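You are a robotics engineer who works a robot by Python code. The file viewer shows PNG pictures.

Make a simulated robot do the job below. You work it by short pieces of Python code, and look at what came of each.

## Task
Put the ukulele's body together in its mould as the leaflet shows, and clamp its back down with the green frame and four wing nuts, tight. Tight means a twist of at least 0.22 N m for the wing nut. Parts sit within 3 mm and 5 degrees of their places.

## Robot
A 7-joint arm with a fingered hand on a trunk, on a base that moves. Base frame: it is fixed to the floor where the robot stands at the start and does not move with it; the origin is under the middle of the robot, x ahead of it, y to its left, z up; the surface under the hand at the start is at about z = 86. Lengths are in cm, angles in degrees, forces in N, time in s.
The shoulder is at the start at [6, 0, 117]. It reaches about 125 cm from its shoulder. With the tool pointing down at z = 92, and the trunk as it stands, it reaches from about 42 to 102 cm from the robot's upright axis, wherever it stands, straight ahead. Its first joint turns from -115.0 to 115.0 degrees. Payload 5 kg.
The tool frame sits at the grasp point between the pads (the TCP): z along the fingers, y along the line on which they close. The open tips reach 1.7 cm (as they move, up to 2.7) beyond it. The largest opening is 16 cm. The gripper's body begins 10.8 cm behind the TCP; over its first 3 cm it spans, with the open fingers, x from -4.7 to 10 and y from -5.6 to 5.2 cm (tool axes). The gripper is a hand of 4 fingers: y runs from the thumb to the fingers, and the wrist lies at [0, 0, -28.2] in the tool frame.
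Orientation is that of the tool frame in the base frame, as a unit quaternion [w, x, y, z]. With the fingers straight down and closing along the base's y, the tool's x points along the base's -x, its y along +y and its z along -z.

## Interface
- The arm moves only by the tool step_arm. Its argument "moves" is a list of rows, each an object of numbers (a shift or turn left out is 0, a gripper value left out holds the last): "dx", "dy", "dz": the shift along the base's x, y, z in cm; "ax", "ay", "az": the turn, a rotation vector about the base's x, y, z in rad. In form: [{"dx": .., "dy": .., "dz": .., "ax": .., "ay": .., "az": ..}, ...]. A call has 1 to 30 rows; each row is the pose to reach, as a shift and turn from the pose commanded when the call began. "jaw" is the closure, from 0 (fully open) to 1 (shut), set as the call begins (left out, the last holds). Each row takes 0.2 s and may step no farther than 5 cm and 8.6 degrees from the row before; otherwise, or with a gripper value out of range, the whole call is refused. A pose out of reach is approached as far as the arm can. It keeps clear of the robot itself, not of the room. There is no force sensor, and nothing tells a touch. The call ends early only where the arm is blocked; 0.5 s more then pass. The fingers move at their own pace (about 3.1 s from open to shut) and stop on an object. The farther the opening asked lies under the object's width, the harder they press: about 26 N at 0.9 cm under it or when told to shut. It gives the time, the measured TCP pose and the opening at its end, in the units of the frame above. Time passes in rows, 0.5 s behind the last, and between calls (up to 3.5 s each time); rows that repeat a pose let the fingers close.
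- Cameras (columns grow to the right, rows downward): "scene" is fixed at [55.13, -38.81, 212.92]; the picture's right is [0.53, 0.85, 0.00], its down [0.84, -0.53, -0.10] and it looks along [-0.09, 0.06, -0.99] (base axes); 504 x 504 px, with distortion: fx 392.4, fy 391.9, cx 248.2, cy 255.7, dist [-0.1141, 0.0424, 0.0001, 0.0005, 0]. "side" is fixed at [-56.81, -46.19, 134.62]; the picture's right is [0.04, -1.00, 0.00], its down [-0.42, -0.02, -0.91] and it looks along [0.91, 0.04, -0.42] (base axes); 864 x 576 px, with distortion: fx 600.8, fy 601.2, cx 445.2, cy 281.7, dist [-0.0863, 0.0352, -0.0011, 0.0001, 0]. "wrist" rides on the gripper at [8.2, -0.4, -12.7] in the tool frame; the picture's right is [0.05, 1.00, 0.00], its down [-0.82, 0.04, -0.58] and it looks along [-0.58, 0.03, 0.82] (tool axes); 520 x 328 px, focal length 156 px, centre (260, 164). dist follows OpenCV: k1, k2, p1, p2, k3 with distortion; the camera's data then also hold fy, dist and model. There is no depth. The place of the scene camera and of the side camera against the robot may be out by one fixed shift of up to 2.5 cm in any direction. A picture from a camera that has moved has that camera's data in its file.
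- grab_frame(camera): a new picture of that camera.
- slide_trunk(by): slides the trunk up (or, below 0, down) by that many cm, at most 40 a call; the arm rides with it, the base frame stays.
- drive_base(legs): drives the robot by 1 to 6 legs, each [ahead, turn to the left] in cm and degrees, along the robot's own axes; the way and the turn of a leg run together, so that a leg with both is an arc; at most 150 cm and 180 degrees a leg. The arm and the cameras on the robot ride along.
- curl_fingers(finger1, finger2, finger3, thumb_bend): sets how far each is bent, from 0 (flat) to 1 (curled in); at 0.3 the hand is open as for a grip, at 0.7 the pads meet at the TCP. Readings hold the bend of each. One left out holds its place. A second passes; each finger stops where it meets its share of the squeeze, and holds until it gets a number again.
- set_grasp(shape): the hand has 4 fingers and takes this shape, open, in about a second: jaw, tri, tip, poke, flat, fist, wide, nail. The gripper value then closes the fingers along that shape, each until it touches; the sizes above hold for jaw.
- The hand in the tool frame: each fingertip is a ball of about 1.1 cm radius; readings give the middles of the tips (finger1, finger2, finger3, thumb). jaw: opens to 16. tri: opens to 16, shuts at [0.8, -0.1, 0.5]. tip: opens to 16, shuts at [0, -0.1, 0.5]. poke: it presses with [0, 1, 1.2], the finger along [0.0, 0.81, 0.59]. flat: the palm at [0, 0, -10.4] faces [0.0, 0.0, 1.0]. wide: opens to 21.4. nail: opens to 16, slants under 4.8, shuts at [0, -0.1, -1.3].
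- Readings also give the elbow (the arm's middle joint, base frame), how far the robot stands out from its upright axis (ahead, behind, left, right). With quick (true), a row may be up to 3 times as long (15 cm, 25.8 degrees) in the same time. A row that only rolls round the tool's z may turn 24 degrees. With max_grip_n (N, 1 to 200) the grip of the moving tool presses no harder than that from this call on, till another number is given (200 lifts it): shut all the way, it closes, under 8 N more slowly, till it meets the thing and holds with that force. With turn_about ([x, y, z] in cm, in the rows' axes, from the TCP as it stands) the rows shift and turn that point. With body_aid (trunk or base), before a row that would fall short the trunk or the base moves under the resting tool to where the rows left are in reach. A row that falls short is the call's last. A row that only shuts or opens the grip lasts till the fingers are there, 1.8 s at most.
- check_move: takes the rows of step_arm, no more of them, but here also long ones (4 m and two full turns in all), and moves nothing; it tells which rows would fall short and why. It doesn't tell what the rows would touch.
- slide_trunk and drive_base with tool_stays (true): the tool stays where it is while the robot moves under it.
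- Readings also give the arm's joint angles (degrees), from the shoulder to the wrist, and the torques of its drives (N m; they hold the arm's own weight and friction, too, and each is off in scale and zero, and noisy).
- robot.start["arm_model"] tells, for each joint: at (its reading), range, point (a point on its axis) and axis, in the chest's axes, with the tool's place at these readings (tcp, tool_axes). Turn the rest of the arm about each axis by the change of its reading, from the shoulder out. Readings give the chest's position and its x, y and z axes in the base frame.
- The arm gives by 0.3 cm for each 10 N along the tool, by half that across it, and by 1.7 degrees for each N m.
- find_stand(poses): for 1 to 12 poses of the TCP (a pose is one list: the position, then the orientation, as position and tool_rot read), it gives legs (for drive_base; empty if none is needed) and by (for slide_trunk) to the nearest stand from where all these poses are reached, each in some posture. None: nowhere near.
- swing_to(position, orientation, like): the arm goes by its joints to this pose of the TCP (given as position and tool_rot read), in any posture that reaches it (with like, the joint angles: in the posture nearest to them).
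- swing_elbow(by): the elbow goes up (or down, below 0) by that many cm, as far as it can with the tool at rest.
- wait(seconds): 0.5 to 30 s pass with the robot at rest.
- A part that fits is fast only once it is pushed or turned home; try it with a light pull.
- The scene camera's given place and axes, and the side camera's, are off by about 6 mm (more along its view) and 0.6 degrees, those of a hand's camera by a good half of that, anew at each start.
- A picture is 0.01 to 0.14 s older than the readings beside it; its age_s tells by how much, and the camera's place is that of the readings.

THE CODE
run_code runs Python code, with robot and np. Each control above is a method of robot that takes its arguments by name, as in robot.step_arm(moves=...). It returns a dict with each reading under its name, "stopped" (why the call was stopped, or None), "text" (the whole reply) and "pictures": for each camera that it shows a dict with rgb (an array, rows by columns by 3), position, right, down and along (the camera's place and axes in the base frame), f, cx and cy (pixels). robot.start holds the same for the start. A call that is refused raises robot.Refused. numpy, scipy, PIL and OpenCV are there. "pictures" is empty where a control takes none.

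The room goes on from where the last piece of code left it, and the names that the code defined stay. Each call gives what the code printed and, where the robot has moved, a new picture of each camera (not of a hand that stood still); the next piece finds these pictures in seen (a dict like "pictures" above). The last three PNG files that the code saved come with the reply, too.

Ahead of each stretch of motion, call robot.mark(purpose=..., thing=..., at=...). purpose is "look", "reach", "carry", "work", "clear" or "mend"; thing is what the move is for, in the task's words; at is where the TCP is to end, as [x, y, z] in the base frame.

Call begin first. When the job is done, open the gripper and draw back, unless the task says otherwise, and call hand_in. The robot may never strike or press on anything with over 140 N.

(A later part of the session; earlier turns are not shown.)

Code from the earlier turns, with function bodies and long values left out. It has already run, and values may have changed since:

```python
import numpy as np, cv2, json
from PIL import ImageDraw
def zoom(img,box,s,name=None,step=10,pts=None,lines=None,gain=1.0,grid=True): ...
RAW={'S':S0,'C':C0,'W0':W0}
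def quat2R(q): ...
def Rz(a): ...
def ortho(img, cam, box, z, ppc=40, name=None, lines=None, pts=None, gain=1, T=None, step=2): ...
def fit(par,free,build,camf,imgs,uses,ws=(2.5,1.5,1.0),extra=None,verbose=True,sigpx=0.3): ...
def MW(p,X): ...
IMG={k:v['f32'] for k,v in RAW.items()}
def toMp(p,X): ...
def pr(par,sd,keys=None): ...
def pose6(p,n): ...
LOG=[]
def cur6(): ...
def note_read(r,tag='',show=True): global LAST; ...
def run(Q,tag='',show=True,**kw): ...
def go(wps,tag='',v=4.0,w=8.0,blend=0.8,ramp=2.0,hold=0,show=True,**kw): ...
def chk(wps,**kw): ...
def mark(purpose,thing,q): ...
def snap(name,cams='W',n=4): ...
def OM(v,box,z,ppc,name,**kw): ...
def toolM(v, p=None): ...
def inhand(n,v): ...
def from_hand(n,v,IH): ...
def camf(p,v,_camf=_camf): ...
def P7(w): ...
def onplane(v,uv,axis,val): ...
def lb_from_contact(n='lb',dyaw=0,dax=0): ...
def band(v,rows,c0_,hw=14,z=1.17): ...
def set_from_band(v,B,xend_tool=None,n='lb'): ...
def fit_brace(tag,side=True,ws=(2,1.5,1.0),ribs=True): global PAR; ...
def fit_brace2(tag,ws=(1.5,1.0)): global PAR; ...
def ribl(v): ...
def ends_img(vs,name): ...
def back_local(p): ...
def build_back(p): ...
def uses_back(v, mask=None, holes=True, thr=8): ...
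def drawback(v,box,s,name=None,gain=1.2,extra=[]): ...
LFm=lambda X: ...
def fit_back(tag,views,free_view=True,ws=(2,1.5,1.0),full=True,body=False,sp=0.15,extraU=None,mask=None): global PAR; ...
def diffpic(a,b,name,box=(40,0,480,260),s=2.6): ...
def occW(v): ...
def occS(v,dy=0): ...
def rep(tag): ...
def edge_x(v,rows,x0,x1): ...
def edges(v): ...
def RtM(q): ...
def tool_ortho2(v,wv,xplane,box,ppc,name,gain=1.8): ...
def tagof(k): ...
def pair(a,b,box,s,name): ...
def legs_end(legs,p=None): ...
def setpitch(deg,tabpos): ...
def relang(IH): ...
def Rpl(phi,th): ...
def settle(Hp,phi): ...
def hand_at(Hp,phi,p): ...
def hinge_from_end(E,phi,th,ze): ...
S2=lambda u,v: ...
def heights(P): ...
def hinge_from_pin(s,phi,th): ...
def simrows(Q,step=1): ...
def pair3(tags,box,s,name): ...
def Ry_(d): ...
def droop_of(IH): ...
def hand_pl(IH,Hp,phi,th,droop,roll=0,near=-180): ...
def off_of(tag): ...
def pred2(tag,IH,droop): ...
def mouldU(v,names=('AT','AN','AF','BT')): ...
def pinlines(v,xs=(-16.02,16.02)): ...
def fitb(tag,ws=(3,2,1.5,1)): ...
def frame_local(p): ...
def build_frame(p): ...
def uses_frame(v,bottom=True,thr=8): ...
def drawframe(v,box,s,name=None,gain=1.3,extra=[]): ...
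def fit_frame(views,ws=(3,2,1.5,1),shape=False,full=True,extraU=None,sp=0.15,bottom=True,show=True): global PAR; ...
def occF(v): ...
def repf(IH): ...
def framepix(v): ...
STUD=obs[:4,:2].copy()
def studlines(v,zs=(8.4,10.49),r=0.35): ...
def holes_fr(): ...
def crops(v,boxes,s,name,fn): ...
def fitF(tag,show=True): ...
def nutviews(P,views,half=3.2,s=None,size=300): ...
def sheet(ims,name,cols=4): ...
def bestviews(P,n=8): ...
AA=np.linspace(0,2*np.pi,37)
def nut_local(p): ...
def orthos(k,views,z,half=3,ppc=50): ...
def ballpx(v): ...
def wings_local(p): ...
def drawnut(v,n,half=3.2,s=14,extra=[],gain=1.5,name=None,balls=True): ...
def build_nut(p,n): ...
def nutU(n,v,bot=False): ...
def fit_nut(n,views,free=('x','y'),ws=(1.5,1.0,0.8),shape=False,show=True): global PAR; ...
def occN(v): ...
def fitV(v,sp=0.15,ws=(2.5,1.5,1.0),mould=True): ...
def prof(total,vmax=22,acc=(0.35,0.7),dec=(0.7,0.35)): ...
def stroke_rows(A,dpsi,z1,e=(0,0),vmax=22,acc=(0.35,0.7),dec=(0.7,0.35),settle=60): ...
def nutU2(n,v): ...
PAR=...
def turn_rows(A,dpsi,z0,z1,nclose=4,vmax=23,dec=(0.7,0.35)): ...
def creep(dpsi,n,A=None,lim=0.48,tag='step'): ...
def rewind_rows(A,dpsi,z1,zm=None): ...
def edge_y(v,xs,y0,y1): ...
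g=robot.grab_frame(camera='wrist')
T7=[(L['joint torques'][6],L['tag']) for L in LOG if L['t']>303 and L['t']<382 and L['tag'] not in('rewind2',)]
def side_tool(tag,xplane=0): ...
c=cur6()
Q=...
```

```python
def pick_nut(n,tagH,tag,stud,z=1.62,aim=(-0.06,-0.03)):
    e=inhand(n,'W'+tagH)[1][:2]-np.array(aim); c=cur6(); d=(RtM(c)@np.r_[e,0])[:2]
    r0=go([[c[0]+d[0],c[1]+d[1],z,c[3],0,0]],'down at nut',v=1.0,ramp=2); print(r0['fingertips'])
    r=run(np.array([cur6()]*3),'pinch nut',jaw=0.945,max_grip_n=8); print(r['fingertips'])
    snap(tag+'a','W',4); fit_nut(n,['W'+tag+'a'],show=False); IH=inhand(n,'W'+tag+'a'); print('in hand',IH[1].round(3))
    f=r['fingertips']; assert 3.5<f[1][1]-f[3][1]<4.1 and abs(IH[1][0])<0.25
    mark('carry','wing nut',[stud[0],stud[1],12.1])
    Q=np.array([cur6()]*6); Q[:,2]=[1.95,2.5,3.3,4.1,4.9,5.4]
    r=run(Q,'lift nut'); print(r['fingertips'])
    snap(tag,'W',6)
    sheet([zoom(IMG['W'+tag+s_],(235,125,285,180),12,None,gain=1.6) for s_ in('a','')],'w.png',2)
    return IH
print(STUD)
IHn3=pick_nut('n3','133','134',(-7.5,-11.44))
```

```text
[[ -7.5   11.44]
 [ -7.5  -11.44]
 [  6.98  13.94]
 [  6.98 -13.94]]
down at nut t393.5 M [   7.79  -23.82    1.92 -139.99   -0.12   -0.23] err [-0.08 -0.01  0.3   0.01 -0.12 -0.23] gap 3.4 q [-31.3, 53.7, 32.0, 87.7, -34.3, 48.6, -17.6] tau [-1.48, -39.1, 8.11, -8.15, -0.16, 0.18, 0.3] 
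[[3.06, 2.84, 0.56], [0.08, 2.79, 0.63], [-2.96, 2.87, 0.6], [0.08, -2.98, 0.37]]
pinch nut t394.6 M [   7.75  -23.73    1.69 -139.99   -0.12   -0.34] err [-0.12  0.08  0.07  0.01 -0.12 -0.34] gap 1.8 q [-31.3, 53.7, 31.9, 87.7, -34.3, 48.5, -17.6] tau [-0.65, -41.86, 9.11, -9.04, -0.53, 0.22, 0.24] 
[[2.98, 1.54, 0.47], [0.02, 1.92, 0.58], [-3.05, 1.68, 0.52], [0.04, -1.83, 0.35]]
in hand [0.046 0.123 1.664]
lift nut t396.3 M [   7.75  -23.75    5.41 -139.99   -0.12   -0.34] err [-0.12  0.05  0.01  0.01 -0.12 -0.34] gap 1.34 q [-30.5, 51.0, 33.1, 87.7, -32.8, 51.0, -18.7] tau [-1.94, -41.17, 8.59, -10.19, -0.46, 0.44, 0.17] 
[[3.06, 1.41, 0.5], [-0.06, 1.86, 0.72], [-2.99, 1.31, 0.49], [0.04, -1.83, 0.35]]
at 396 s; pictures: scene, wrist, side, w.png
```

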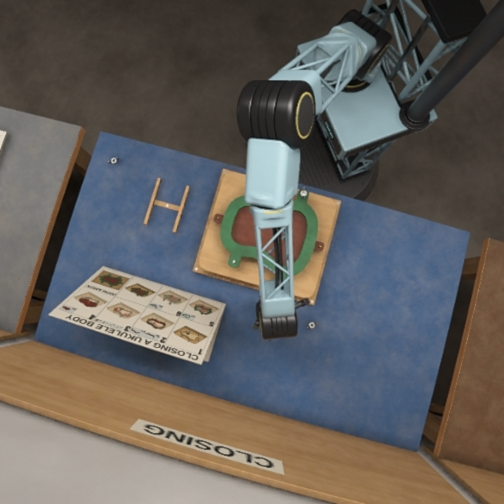

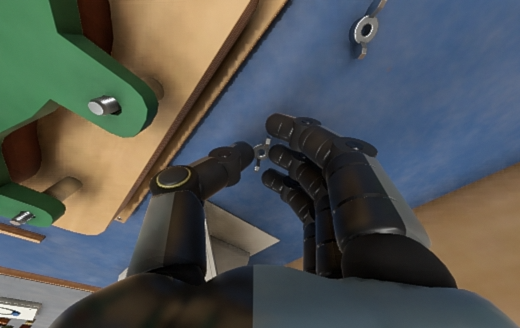

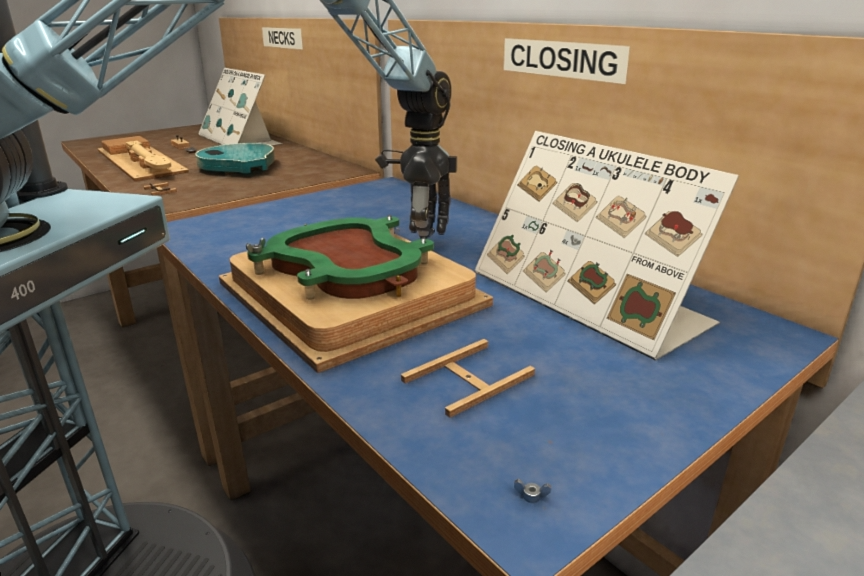

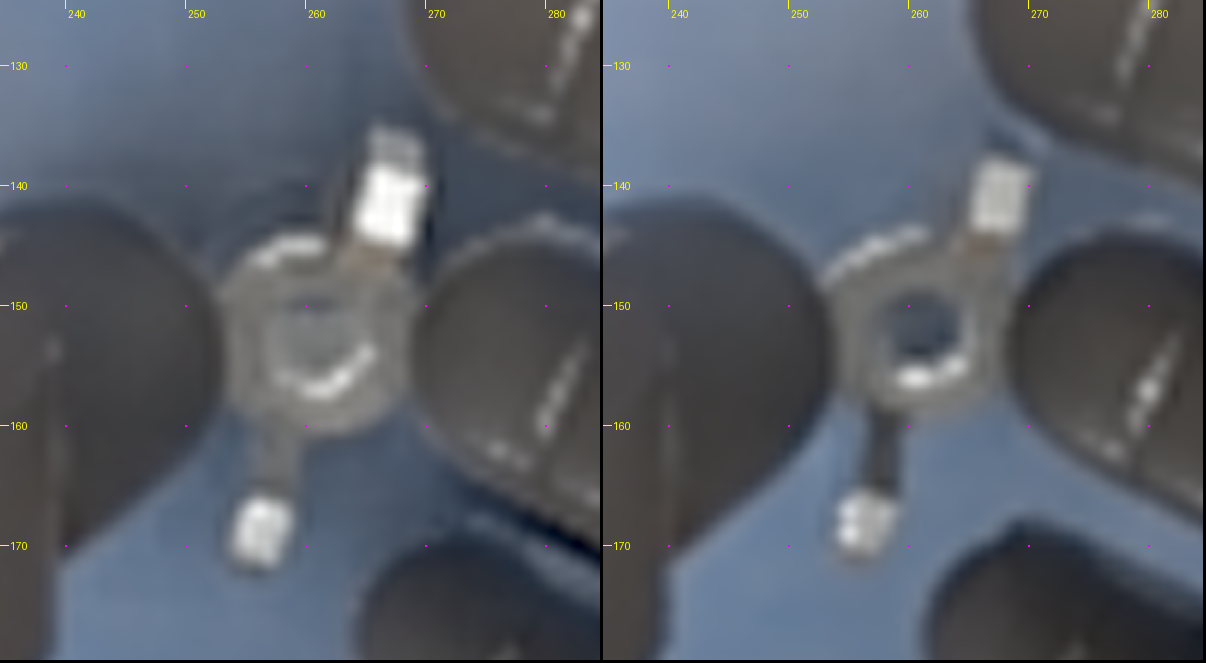

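```python
wp=[[7.7,-23.6,11,-120,0,0],[4,-20.5,14.9,-85,0,0],[-7.6,-11.45,14.7,10,0,0]]
Q=chk(wp,v=2.5,w=8.2)
r=run(Q,'over FN')
print(r['fingertips'],r["joints allow a turn about the tool's z of"])
snap('135','W',6); snap('135','SC',8)
fitV('W135')
IHn3=(IHn3[0],np.array([0.08,0.1,1.78]))
from_hand('n3','W135',IHn3); fit_nut('n3',['W135']); print(inhand('n3','W135')[1].round(3),pose6(PAR,'n3')[1].round(2))
a=drawnut('W135','n3',half=2.8,s=14,extra=studlines('W135',(9.8,10.49),0.37),balls=False,gain=1.2); b=drawnut('S135','n3',half=4.5,s=14,extra=studlines('S135',(9.8,10.49),0.37)); sheet([a,b],'w.png',2)
drawframe('W135',(0,0,520,260),3,gain=1.3).save('f.png')
```

```text
21 rows: every row is in reach
over FN t400.9 M [ -7.67 -11.37  14.66   9.78  -0.03  -0.11] err [-0.07  0.08 -0.04 -0.22 -0.03 -0.11] gap 1.27 q [8.0, 53.2, 69.6, 103.6, -55.6, 65.5, -162.1] tau [-0.57, -33.2, 13.69, -7.9, -0.62, 0.52, 0.28] 
[[3.01, 1.51, 0.64], [-0.04, 1.7, 0.56], [-2.95, 1.61, 0.59], [-0.05, -1.81, 0.42]] [360.0, -20.0]
Fo n58 m-0.08 s0.18 | Fo_b n9 m-0.38 s0.05 | Fi n35 m0.13 s0.10 | Fi_b n22 m-0.10 s0.15 | FhNN n16 m-0.02 s0.61 | FeNN n5 m0.26 s0.23 | FlFNb n1 m0.27 s0.00 | FlFNb_b n2 m0.05 s0.03 | FhFT n15 m-0.49 s0.21 | FlFTa n7 m0.12 s0.12 | FlFTb n7 m0.10 s0.17 | FlFTb_b n7 m0.18 s0.17 | FeFT n5 m0.14 s0.12 | AN n5 m-0.01 s0.03 | AF n9 m0.20 s0.06
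off [ 0.24  0.05  0.18  0.25 -0.08  0.07]
n3top/W135 n13 m-0.01 s0.32 | n3hole/W135 n9 m0.04 s0.21 | 
{'n3x': (-7.532, 0.016), 'n3y': (-11.39, 0.011)}
[0.165 0.045 1.78 ] [ -7.53 -11.39  13.1 ]
at 401 s; pictures: scene, wrist, side, w.png, f.png
```

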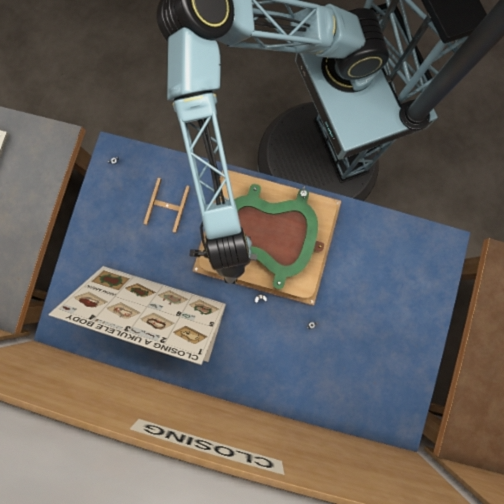

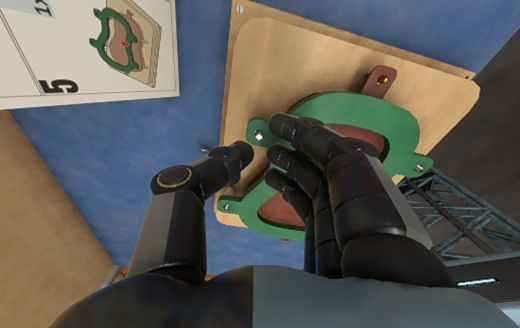

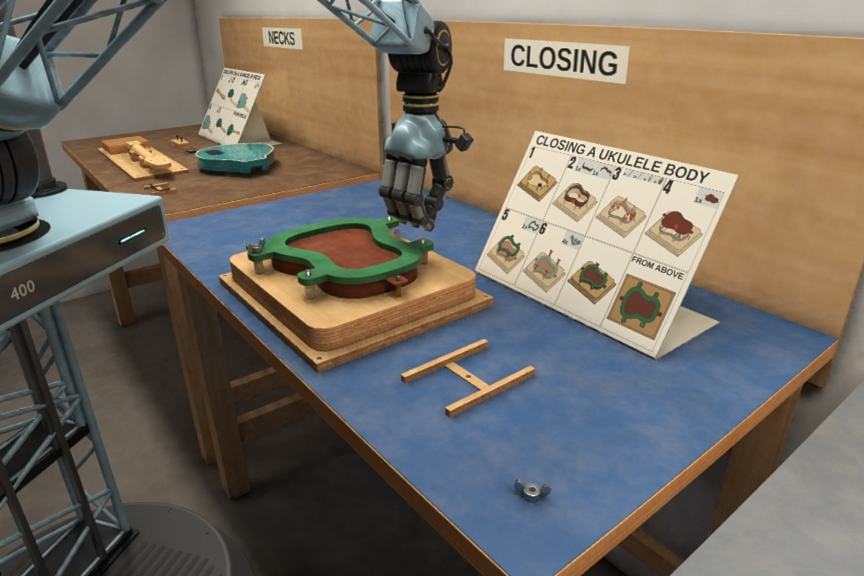

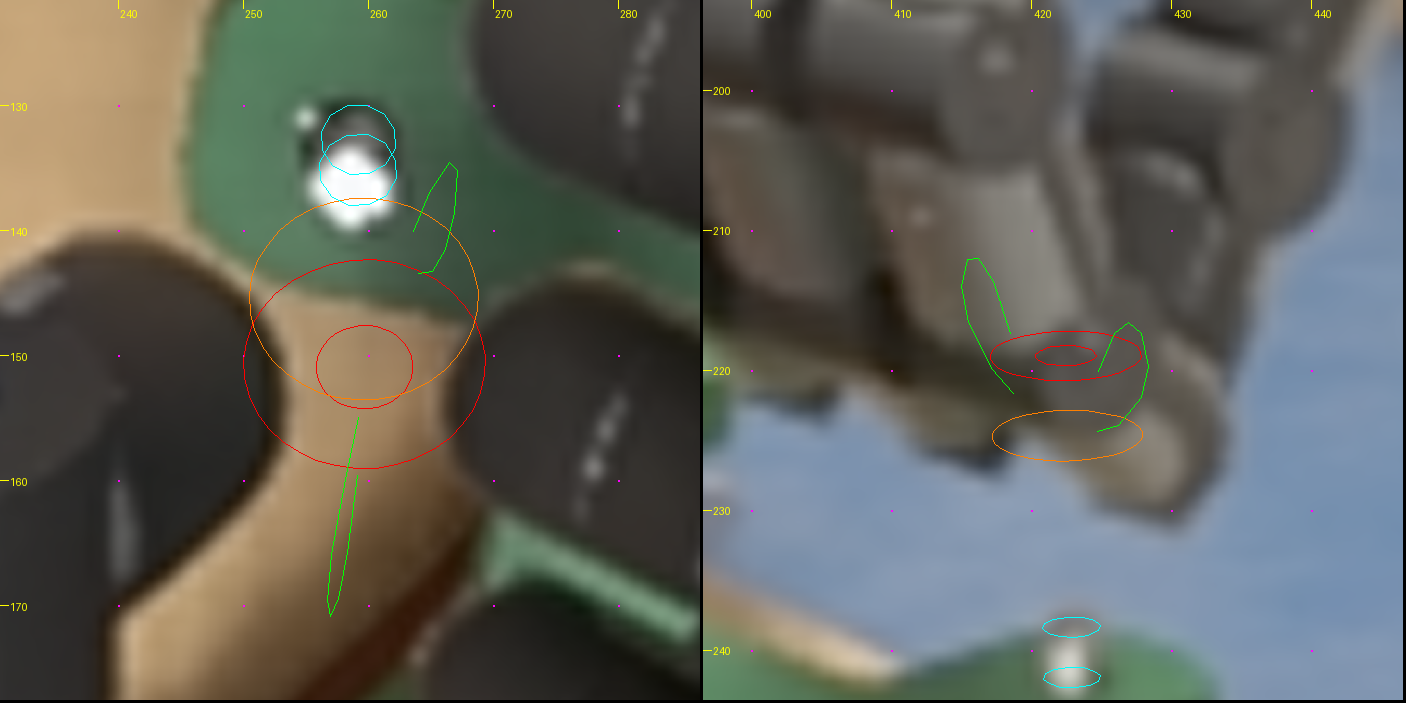

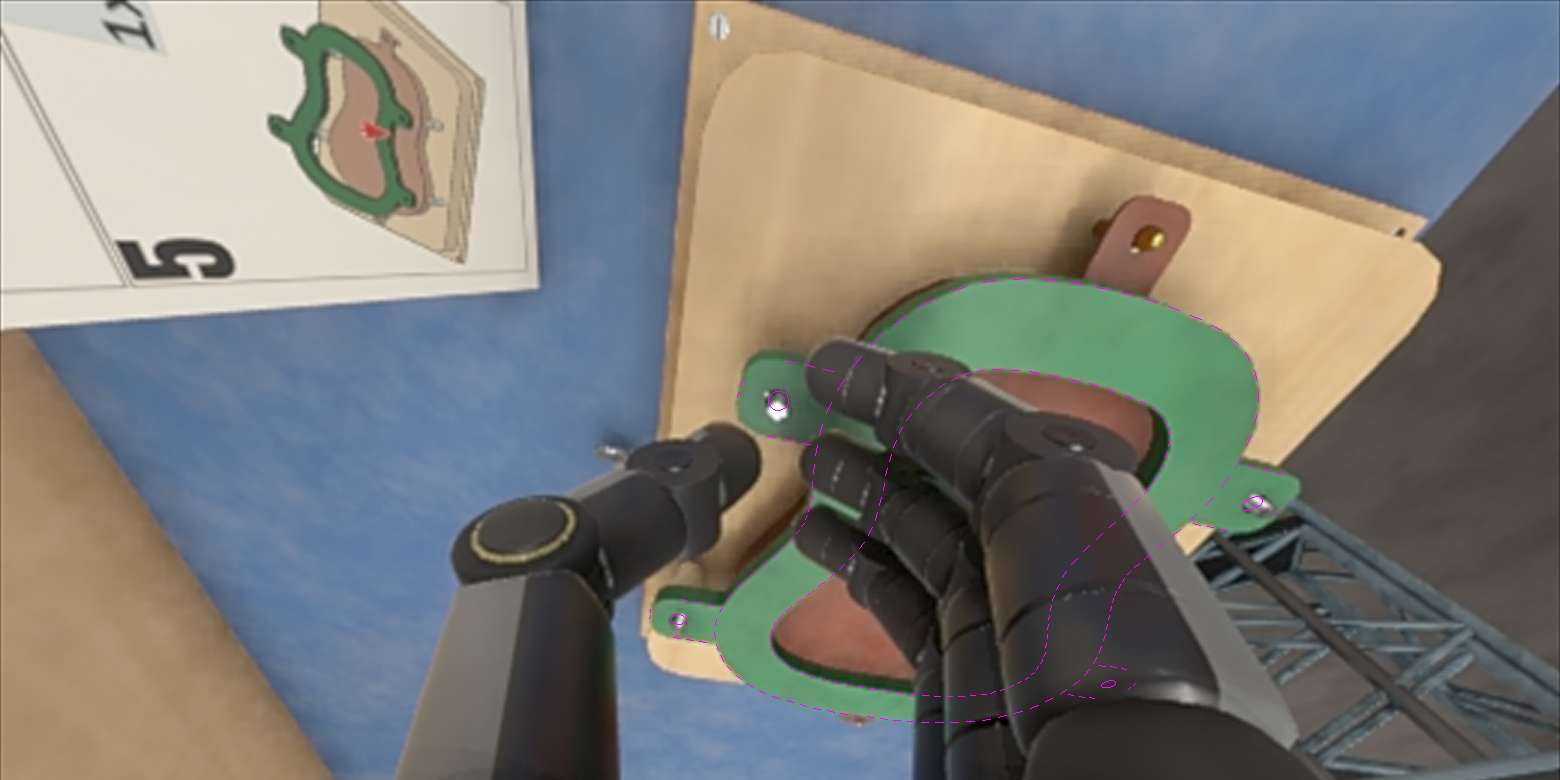

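```python
snap('135','C',16); snap('135','W',8)
a=zoom(IMG['C135'],(245,284,277,316),22,None,gain=1.2,step=5); b=zoom(IMG['W135'],(190,136,222,168),22,None,gain=1.5,step=5); sheet([a,b],'a.png',2)
OM('C135',(-3,10,-26,-14),0.95,60,'b.png',step=1,gain=1.2)
print(onplane('C135',(261,299),2,0.95))
```

```text
[  3.536 -20.061   0.95 ]
at 401 s; pictures: a.png, b.png
```

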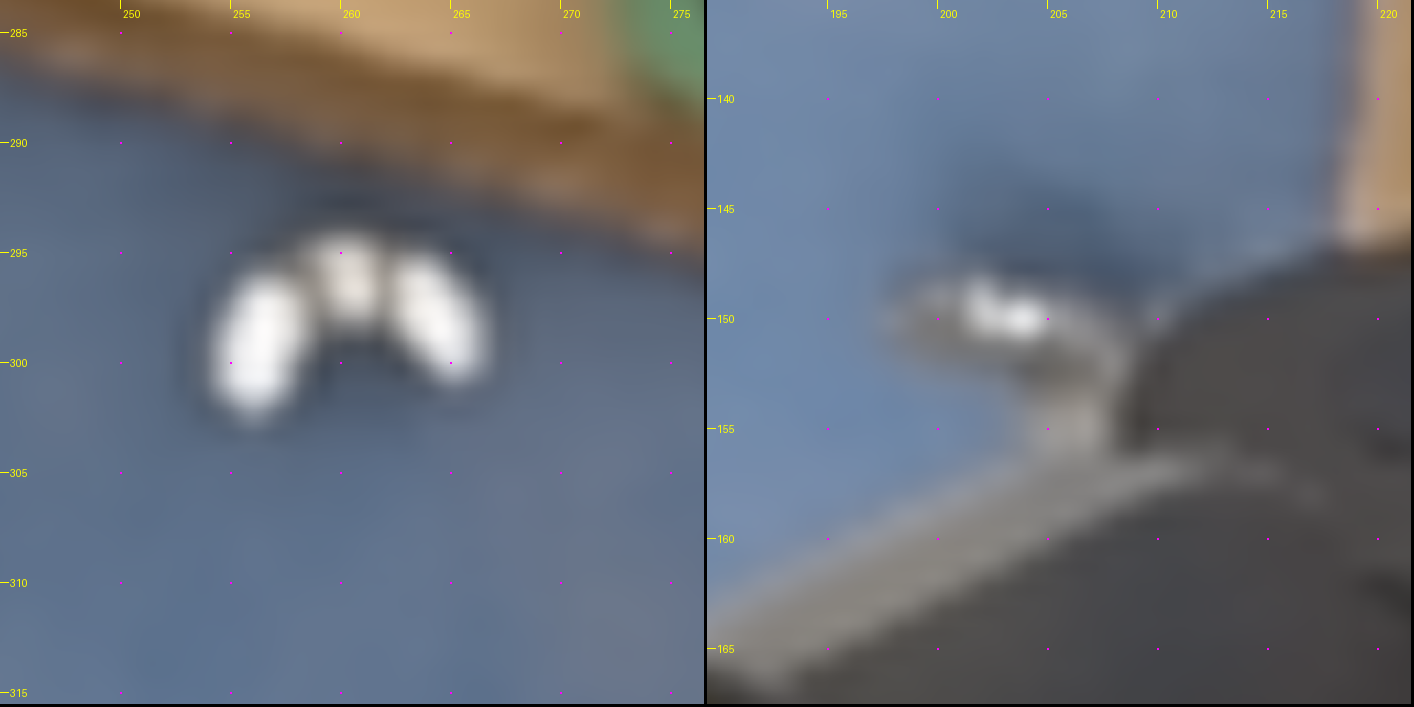

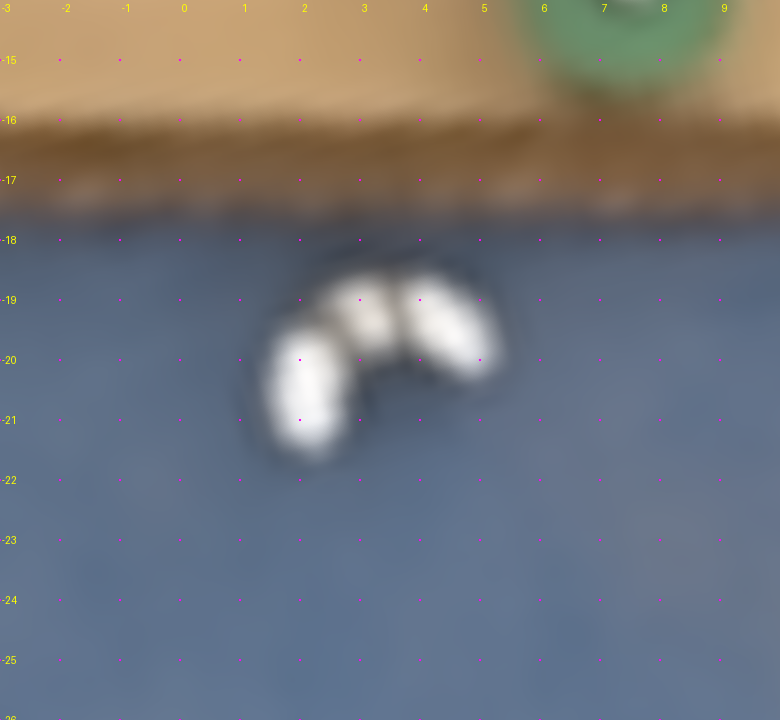

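```python
for k,q in RAW.items():
    if k[0]=='S' and q['read']['shape']=='nail':
        rd=q['read']; R_=Rz(PAR['mth']).T@quat2R(rd['tool_rot']); p_=toMp(PAR,rd['position']); o=toMp(PAR,camf(PAR,k).p)-p_; d=np.linalg.norm(o)
        print(k,p_.round(1),'view dir in tool',(R_.T@o/d).round(2),'dist %.0f'%d,rd['fingertips'][1],rd['fingertips'][3],'W'+k[1:] in RAW)
```

```text
Traceback (most recent call last):
  File "code245", line 2, in <module>
    if k[0]=='S' and q['read']['shape']=='nail':
                     ~^^^^^^^^
KeyError: 'read'
at 401 s; pictures: none, as the robot has not moved
```

```python
for k,q in RAW.items():
    if k[0]=='S' and 'read' in q and q['read']['shape'] in('nail','tip','tri','poke'):
        rd=q['read']; R_=Rz(PAR['mth']).T@quat2R(rd['tool_rot']); p_=toMp(PAR,rd['position']); o=toMp(PAR,camf(PAR,k).p)-p_; d=np.linalg.norm(o)
        print(k,rd['shape'],p_.round(1),'view dir in tool',(R_.T@o/d).round(2),'dist %.0f'%d,rd['fingertips'][1],rd['fingertips'][3],'W'+k[1:] in RAW)
```

```text
S20 nail [ 42.  -16.6   4.2] view dir in tool [-0.89 -0.35 -0.29] dist 153 [-0.03, 1.99, -1.12] [0.02, -2.21, -1.38] True
S22 nail [ 42.2 -16.6   0.2] view dir in tool [ 0.88  0.34 -0.32] dist 154 [-0.03, 1.99, -1.12] [0.02, -2.21, -1.38] True
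S24 nail [ 42.  -16.4   2. ] view dir in tool [ 0.89  0.34 -0.31] dist 153 [-0.04, 1.13, -1.23] [0.02, -1.65, -1.41] True
S25 nail [-6.6 -0.3  8.8] view dir in tool [ 0.48 -0.79 -0.38] dist 104 [-0.04, 1.13, -1.23] [0.02, -1.65, -1.41] True
S26 nail [-6.8  0.2  8.3] view dir in tool [ 0.47 -0.79 -0.39] dist 103 [-0.04, 1.13, -1.23] [0.02, -1.65, -1.41] True
S27 nail [-6.5  0.   8.2] view dir in tool [ 0.47 -0.79 -0.39] dist 104 [-0.04, 1.13, -1.23] [0.02, -1.65, -1.41] True
S28 nail [-6.5  0.1  7.4] view dir in tool [ 0.47 -0.79 -0.4 ] dist 104 [-0.04, 1.13, -1.23] [0.02, -1.65, -1.41] True
S29 nail [-6.6 -0.1  7.2] view dir in tool [ 0.46 -0.79 -0.4 ] dist 104 [-0.04, 1.13, -1.23] [0.02, -1.65, -1.41] True
S30 nail [-6.5  0.   6.8] view dir in tool [ 0.47 -0.79 -0.4 ] dist 104 [-0.04, 1.13, -1.23] [0.02, -1.65, -1.41] False
S31 nail [-6.5  0.2 13.8] view dir in tool [ 0.48 -0.81 -0.34] dist 102 [-0.04, 2.16, -1.26] [-0.05, -2.41, -1.38] True
S64 nail [-56.6 -36.3   1.8] view dir in tool [-0.82 -0.35 -0.45] dist 103 [-0.03, 2.05, -1.22] [0.02, -2.51, -1.4] True
S65 nail [-56.6 -36.2   0.2] view dir in tool [-0.81 -0.35 -0.47] dist 103 [0.05, 2.18, -1.22] [0.04, -2.49, -1.43] True
S67 nail [-56.9 -36.6   2.7] view dir in tool [-0.82 -0.36 -0.45] dist 102 [0.02, 1.12, -1.18] [0.04, -1.62, -1.35] True
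S68 nail [6.8 0.2 9.7] view dir in tool [ 0.43 -0.85 -0.3 ] dist 114 [-0.03, 1.0, -1.21] [0.04, -1.62, -1.35] True
S69 nail [6.4 0.2 8.3] view dir in tool [ 0.43 -0.85 -0.31] dist 114 [-0.03, 1.0, -1.21] [0.04, -1.62, -1.35] True
S70 nail [6.7 0.2 7.9] view dir in tool [ 0.43 -0.85 -0.32] dist 115 [-0.03, 1.0, -1.21] [0.04, -1.62, -1.35] True
S71 nail [6.5 0.  7.5] view dir in tool [ 0.44 -0.83 -0.33] dist 115 [-0.1, 1.03, -1.17] [0.04, -1.62, -1.35] True
S72 nail [6.7 0.1 6.9] view dir in tool [ 0.44 -0.82 -0.37] dist 115 [-0.1, 1.03, -1.17] [0.01, -1.6, -1.55] True
S73 nail [ 5.1 -0.5 13.9] view dir in tool [ 0.46 -0.83 -0.31] dist 112 [-0.06, 1.72, -1.22] [0.01, -1.88, -1.42] True
S87 nail [-11.7  20.2  16. ] view dir in tool [-0.81  0.46 -0.36] dist 88 [-0.03, 9.06, 0.54] [-0.04, -9.26, 0.35] True
S88 nail [-37.1  16.5   3.4] view dir in tool [ 0.42 -0.68 -0.6 ] dist 76 [0.0, 2.67, -1.19] [0.0, -2.86, -1.38] True
S89 nail [-37.1  16.5   0.8] view dir in tool [ 0.42 -0.67 -0.62] dist 77 [0.0, 2.67, -1.19] [0.0, -2.86, -1.38] True
S90 nail [-37.   16.5   1. ] view dir in tool [ 0.41 -0.67 -0.62] dist 77 [-0.07, 1.89, -1.12] [-0.06, -2.44, -1.34] True
S91 nail [-37.1  16.7   2.7] view dir in tool [ 0.42 -0.68 -0.6 ] dist 76 [0.07, 1.89, -1.16] [-0.02, -2.39, -1.28] True
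S92 nail [-37.1  16.6   2.9] view dir in tool [ 0.34 -0.68 -0.65] dist 76 [0.08, 1.67, -1.12] [-0.05, -2.31, -1.44] True
S93 nail [-26.2  26.6  10.5] view dir in tool [ 0.12 -0.87 -0.49] dist 76 [0.08, 1.67, -1.12] [-0.05, -2.31, -1.44] True
S94 nail [-5.1  1.7 16.4] view dir in tool [-0.58 -0.58 -0.57] dist 101 [0.08, 1.82, -1.04] [0.06, -2.2, -1.35] True
S95 nail [12.   0.2 11.5] view dir in tool [-0.88 -0.4  -0.27] dist 118 [-0.04, 1.79, -1.09] [0.06, -2.2, -1.35] True
S96 nail [15.2  0.1 10.4] view dir in tool [-0.87 -0.4  -0.28] dist 121 [-0.07, 0.77, -1.11] [-0.07, -1.23, -1.42] True
S97 nail [15.3  0.2  8.8] view dir in tool [-0.85 -0.38 -0.36] dist 121 [0.0, 2.6, -1.2] [-0.01, -2.93, -1.4] True
S98 nail [15.1  0.4  8.9] view dir in tool [-0.85 -0.38 -0.36] dist 121 [0.06, 2.09, -1.24] [-0.04, -2.43, -1.42] True
S99 nail [15.5  0.1  8.8] view dir in tool [-0.85 -0.38 -0.36] dist 122 [-0.06, 2.01, -1.19] [-0.03, -2.26, -1.34] True
S100 nail [15.5 -0.2  8. ] view dir in tool [-0.85 -0.4  -0.33] dist 122 [-0.01, 1.78, -1.3] [0.02, -2.21, -1.39] True
at 401 s; pictures: none, as the robot has not moved
```

```python
def side_tool2(tag,box=(-10,14,-3,9),ppc=32):
    v='S'+tag; c=camf(PAR,v); Rt,tt=toolM('W'+tag)
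    T=lambda X: MW(PAR,np.stack([np.full_like(X[...,0],0),X[...,0],-X[...,1]],-1)@Rt.T+tt)
    a=ortho(IMG[v],c,box,0,ppc,None,T=T,step=1,gain=1.6); d=ImageDraw.Draw(a); d.text((40,30),v,fill=(255,255,0))
    for f,rr in zip(RAW[v]['read']['fingertips'][1::2],(1.0,1.17)):
        x=(f[1]-box[0])*ppc; y=(box[3]+f[2])*ppc; d.ellipse([x-rr*ppc,y-rr*ppc,x+rr*ppc,y+rr*ppc],outline=(255,0,255))
    return a
sheet([side_tool2(t_) for t_ in('64','67','96','97')],'s.png',2)
sheet([zoom(IMG['W'+t_],(215,125,305,190),8,None,gain=2.0) for t_ in('64','88','96','97')],'w.png',2)
```

```text
at 401 s; pictures: s.png, w.png
```

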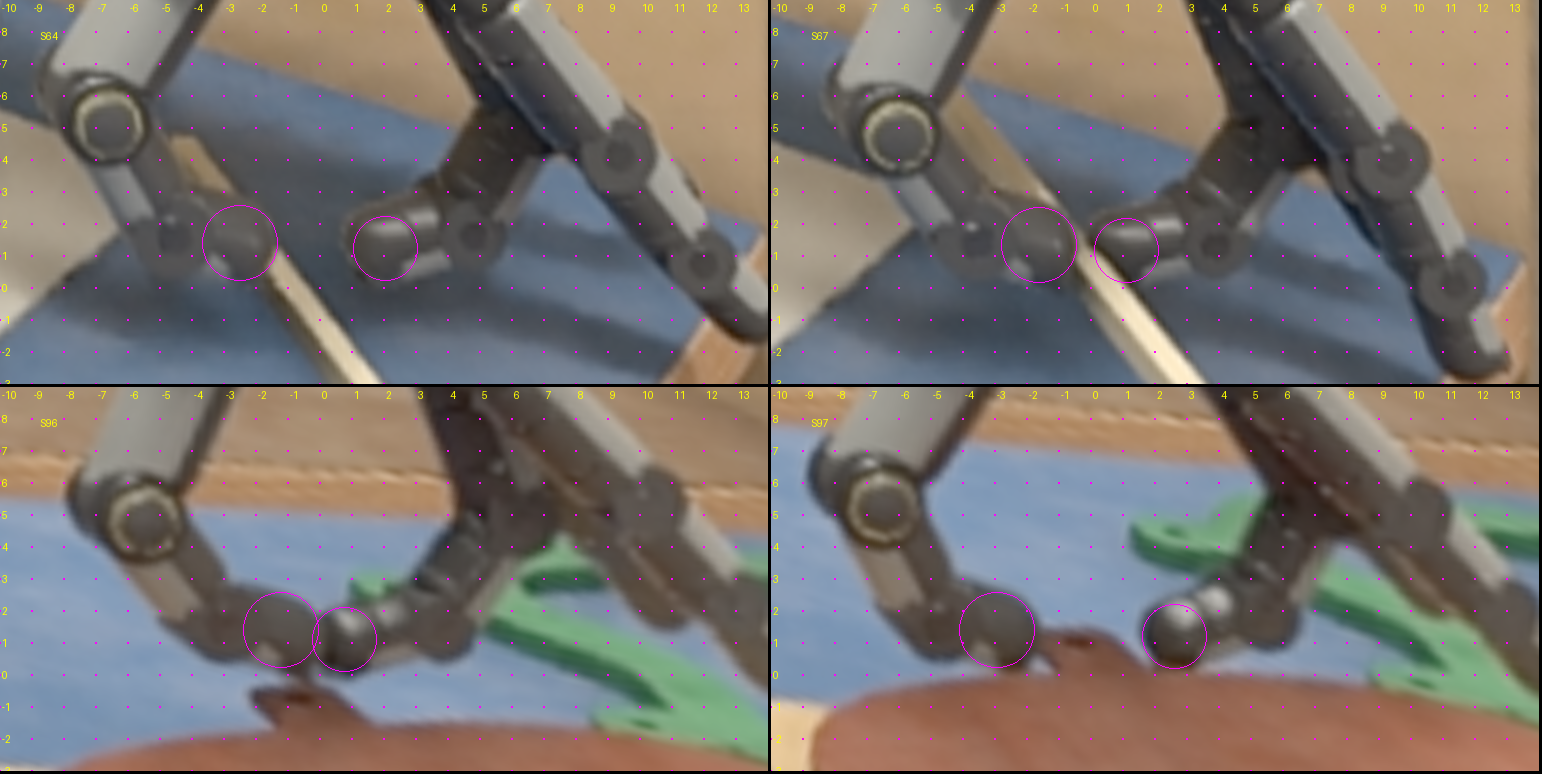

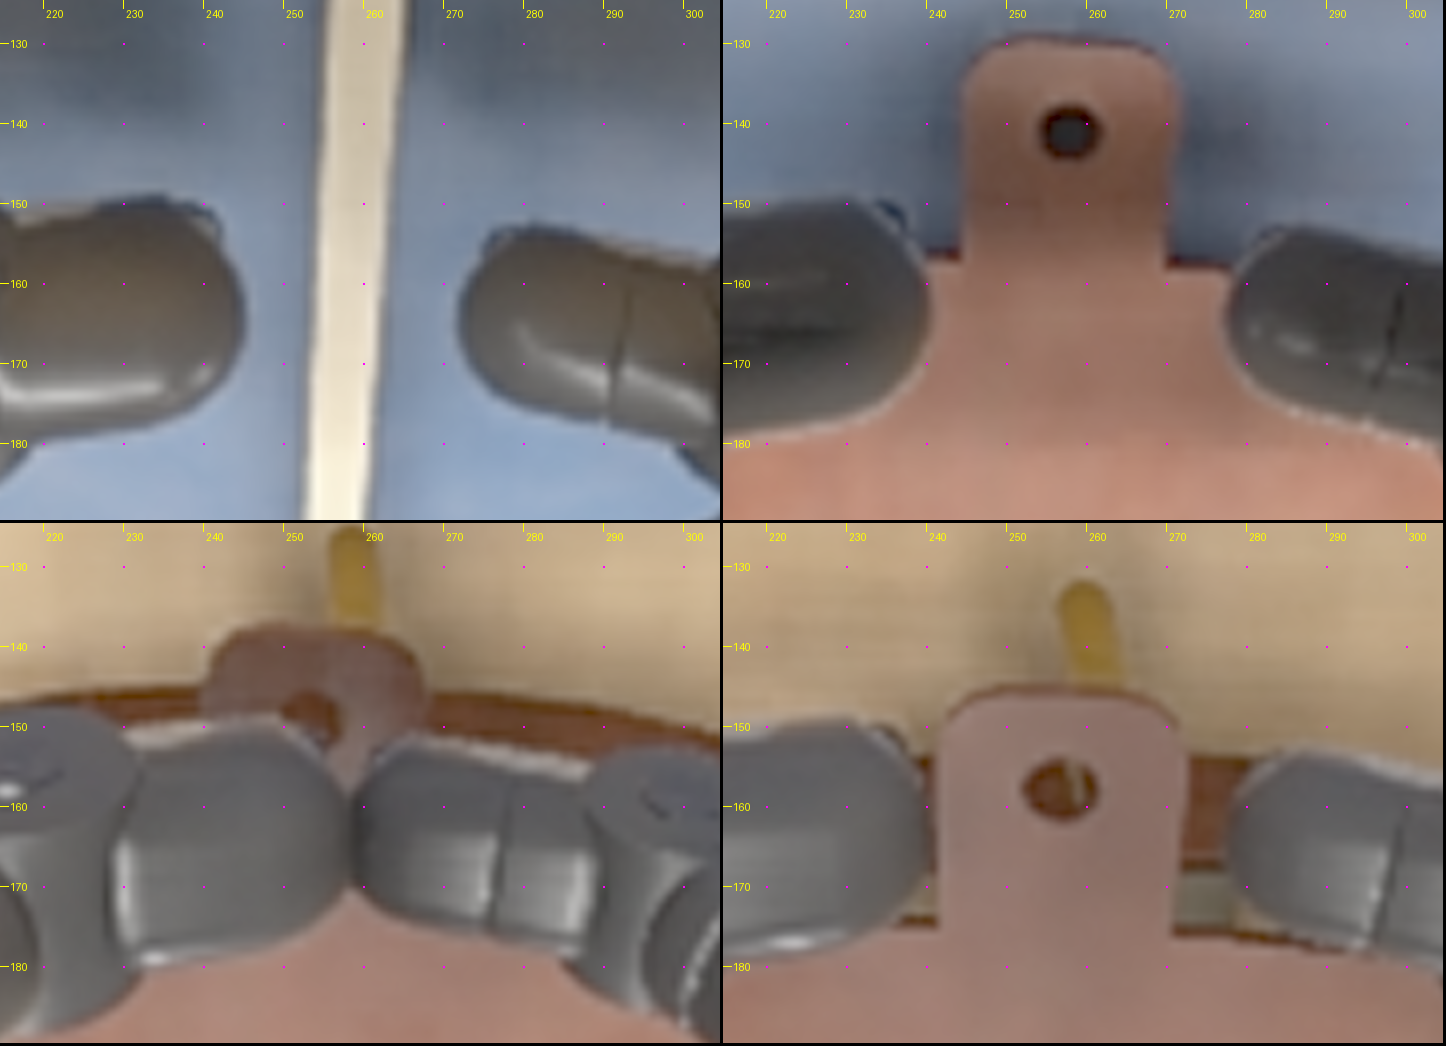

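```python
def tcp_for_thumb(P,psi,th=np.array([0,-9.3,0.38])):
    return np.r_[np.array(P)-RtM(np.array([0,0,0,psi,0,0]))@th,psi,0,0]
qh=tcp_for_thumb([3.1,-19.3,5.6],-155); print(qh.round(2))
mark('mend','wing nut',qh)
Q=chk([[5,-25.5,14.7,-140,0,0],[qh[0],qh[1],12.5,-155,0,0],qh],v=2.5,w=8.3,blend=0.7)
r=run(Q,'thumb over n3',jaw=0.25,max_grip_n=15)
print(r['fingertips'])
snap('136','W',10); snap('136','SC',8)
zoom(IMG['W136'],(120,90,230,180),10,'w.png',gain=1.6,lines=[(b,(255,0,255)) for b in ballpx('W136')])
```

```text
[   7.03  -27.73    5.98 -155.      0.      0.  ]
25 rows: every row is in reach
thumb over n3 t406.5 M [   7.11  -27.6     6.06 -154.97   -0.28   -0.31] err [ 0.08  0.12  0.08  0.03 -0.28 -0.31] gap 15.99 q [-33.1, 53.5, 30.7, 79.8, -29.7, 54.6, -7.6] tau [-0.71, -44.08, 7.94, -10.8, -0.62, 0.28, 0.13] 
[[3.05, 8.95, 0.71], [0.07, 9.11, 0.62], [-2.98, 9.13, 0.58], [-0.04, -9.3, 0.37]]
at 407 s; pictures: scene, wrist, side, w.png
```

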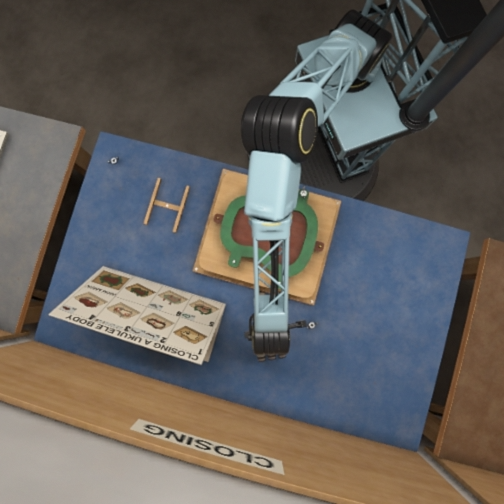

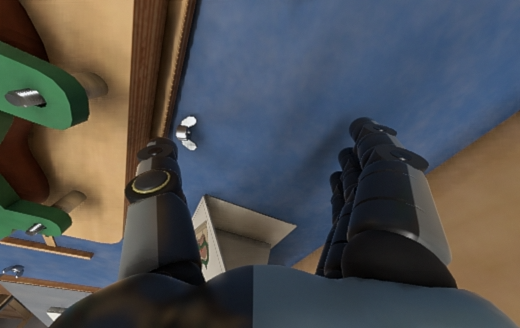

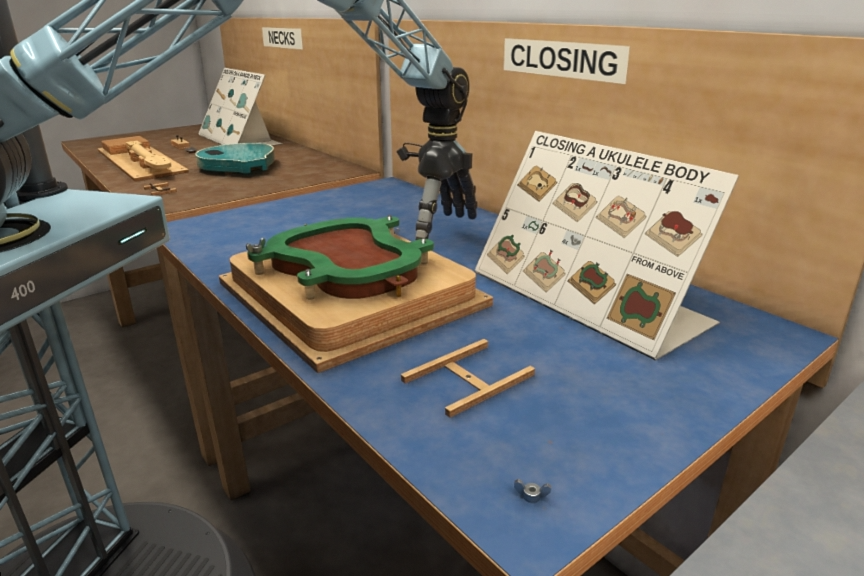

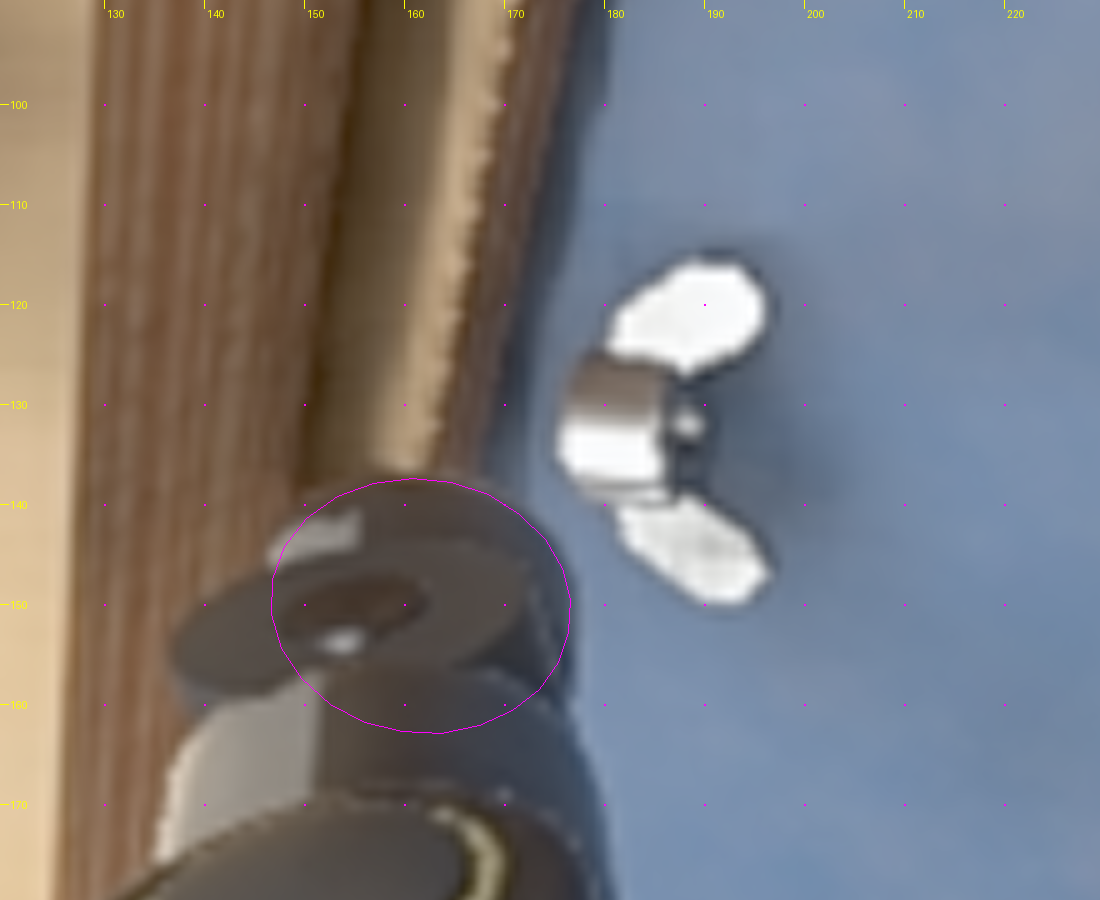

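```python
a=OM('W136',(0,6.5,-23,-17),1.15,115,None,step=1,gain=1.2); b=OM('W136',(0,6.5,-23,-17),1.91,115,None,step=1,gain=1.2); sheet([a,b],'a.png',2); print(off_of('136').round(2))
```

```text
[ 0.08  0.1   0.22 -0.21 -0.15 -0.4 ]
at 407 s; pictures: a.png
```

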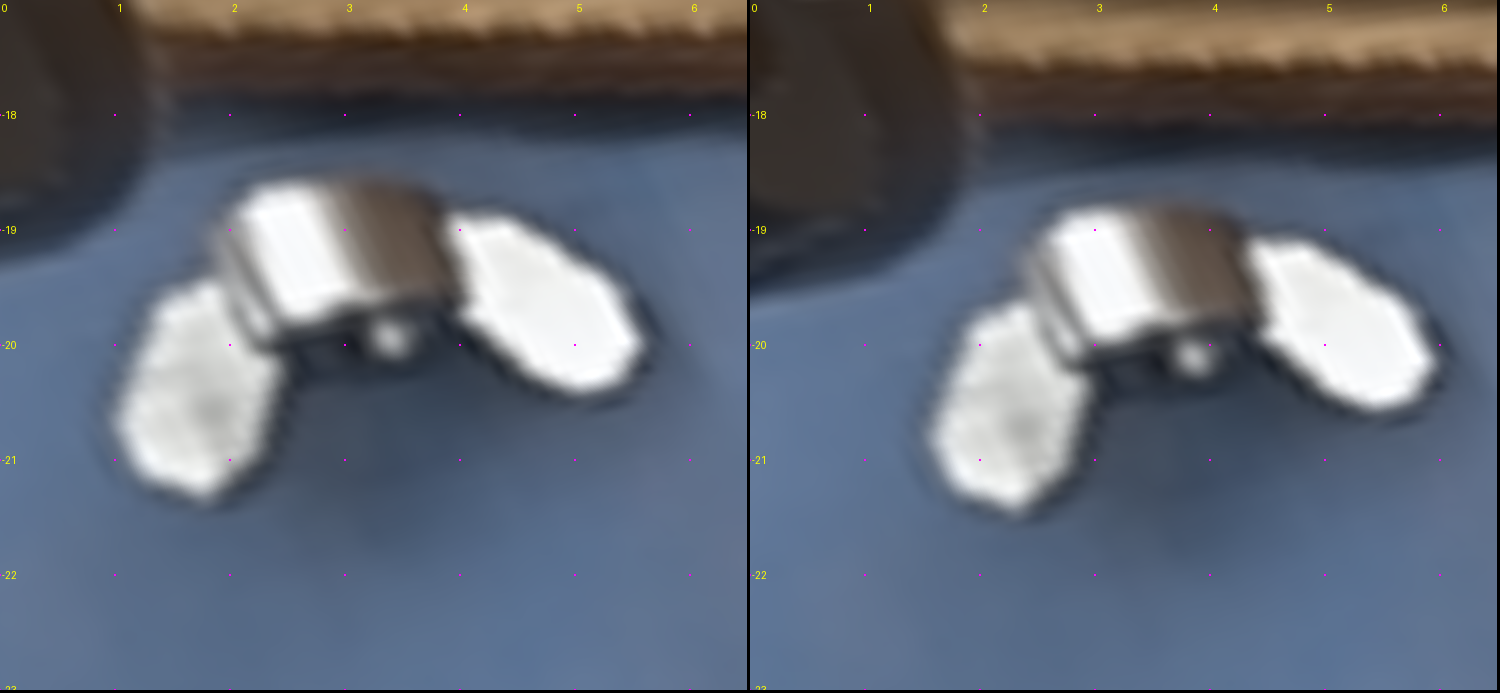

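```python
PAR.update(wx=1.42,wz=1.1,wa=0.98,wb=0.55,wt=np.radians(58),wh=0.19,Lx=2.93,Ly=-18.8,La=np.radians(-65),Lr=np.radians(20),Lp=0.0)
TT=np.linspace(0,2*np.pi,41)
def wing_out(p,s,y):
    u=p['wa']*np.cos(TT); w=p['wb']*np.sin(TT); c,sn=np.cos(p['wt']),np.sin(p['wt'])
    return np.c_[s*(p['wx']+u*c-w*sn),0*u+y,p['wz']+u*sn+w*c]
def wings_local(p): return [wing_out(p,s,y) for s in(1,-1) for y in(-p['wh'],p['wh'])]
def Lpose(p):
    # nut lying: z_nut along azimuth La, x_nut to its 'right' side (La+90), rolled by Lr (right wing down), pitched up by Lp
    a=np.array([np.cos(p['La']),np.sin(p['La']),0]); l=np.array([-a[1],a[0],0]); up=np.array([0,0,1.])
    z=a*np.cos(p['Lp'])+up*np.sin(p['Lp']); u2=up*np.cos(p['Lp'])-a*np.sin(p['Lp'])
    x=l*np.cos(p['Lr'])-u2*np.sin(p['Lr']); y=np.cross(z,x)
    return np.c_[x,y,z],np.array([p['Lx'],p['Ly'],0])+u2*p['nR']
def build_L(p):
    R_,t_=Lpose(p); o={k:X for k,X in nut_local(p).items()}; o['wR']=wing_out(p,1,p['wh']); o['wL']=wing_out(p,-1,p['wh'])
    return {'L'+k:MW(p,X@R_.T+t_) for k,X in o.items()}
def usesL(v):
    w=wing_out(PAR,1,0); m_=(w[:,0]>1.15); upm=np.sin(AA)>0.3
    U=[('LwR',v,m_.copy(),dict(thr=10)),('LwL',v,m_.copy(),dict(thr=10))]
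    if v[0]=='W': U+=[('Lbot',v,upm.copy(),dict(thr=8)),('Ltop',v,upm.copy(),dict(thr=8))]
    return U
def drawL(v,half=3.2,s=14,gain=1.3,balls=True):
    c=camf(PAR,v); cv_=build_L(PAR); L=[(c.proj(X),(255,0,0) if k[1]!='w' else (0,255,0)) for k,X in cv_.items()]
    if v[0]=='W' and balls: L+=[(b,(255,0,255)) for b in ballpx(v)]
    P=cv_['Ltop'].mean(0)[None]; uv=c.proj(P)[0]; h=int(round(np.linalg.norm(c.proj(P+c.R[0]*half)[0]-uv)))
    return zoom(IMG[v],(int(uv[0])-h,int(uv[1])-h,int(uv[0])+h,int(uv[1])+h),s*25/h,None,lines=L,gain=gain)
print(Lpose(PAR)[0].round(2))
fr={'Lx':(2.93,.3),'Ly':(-18.8,.3),'La':(PAR['La'],.2),'Lr':(PAR['Lr'],.2),'wx':(1.42,.1),'wz':(1.1,.1),'wa':(0.98,.1),'wb':(0.55,.1),'wt':(PAR['wt'],.15)}
PAR,sd,me=fit(PAR,fr,build_L,camf,IMG,usesL('W136'),ws=(3,2,1.5,1)); pr(PAR,sd); print(np.degrees([PAR['La'],PAR['Lr'],PAR['wt']]))
sheet([drawL('W136'),drawL('C135')],'a.png',2)
```

```text
[[ 0.85  0.31  0.42]
 [ 0.4   0.14 -0.91]
 [-0.34  0.94  0.  ]]
LwR/W136 n26 m-0.00 s0.13 | LwL/W136 n26 m-0.02 s0.20 | Lbot/W136 n15 m0.13 s0.17 | Ltop/W136 n15 m-0.07 s0.20 | 
{'Lx': (2.805, 0.02), 'Ly': (-18.94, 0.013), 'La': (-1.219, 0.015), 'Lr': (0.306, 0.037), 'wx': (1.301, 0.028), 'wz': (1.117, 0.017), 'wa': (0.949, 0.025), 'wb': (0.563, 0.016), 'wt': (0.996, 0.044)}
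[-69.827  17.516  57.088]
at 407 s; pictures: a.png
```

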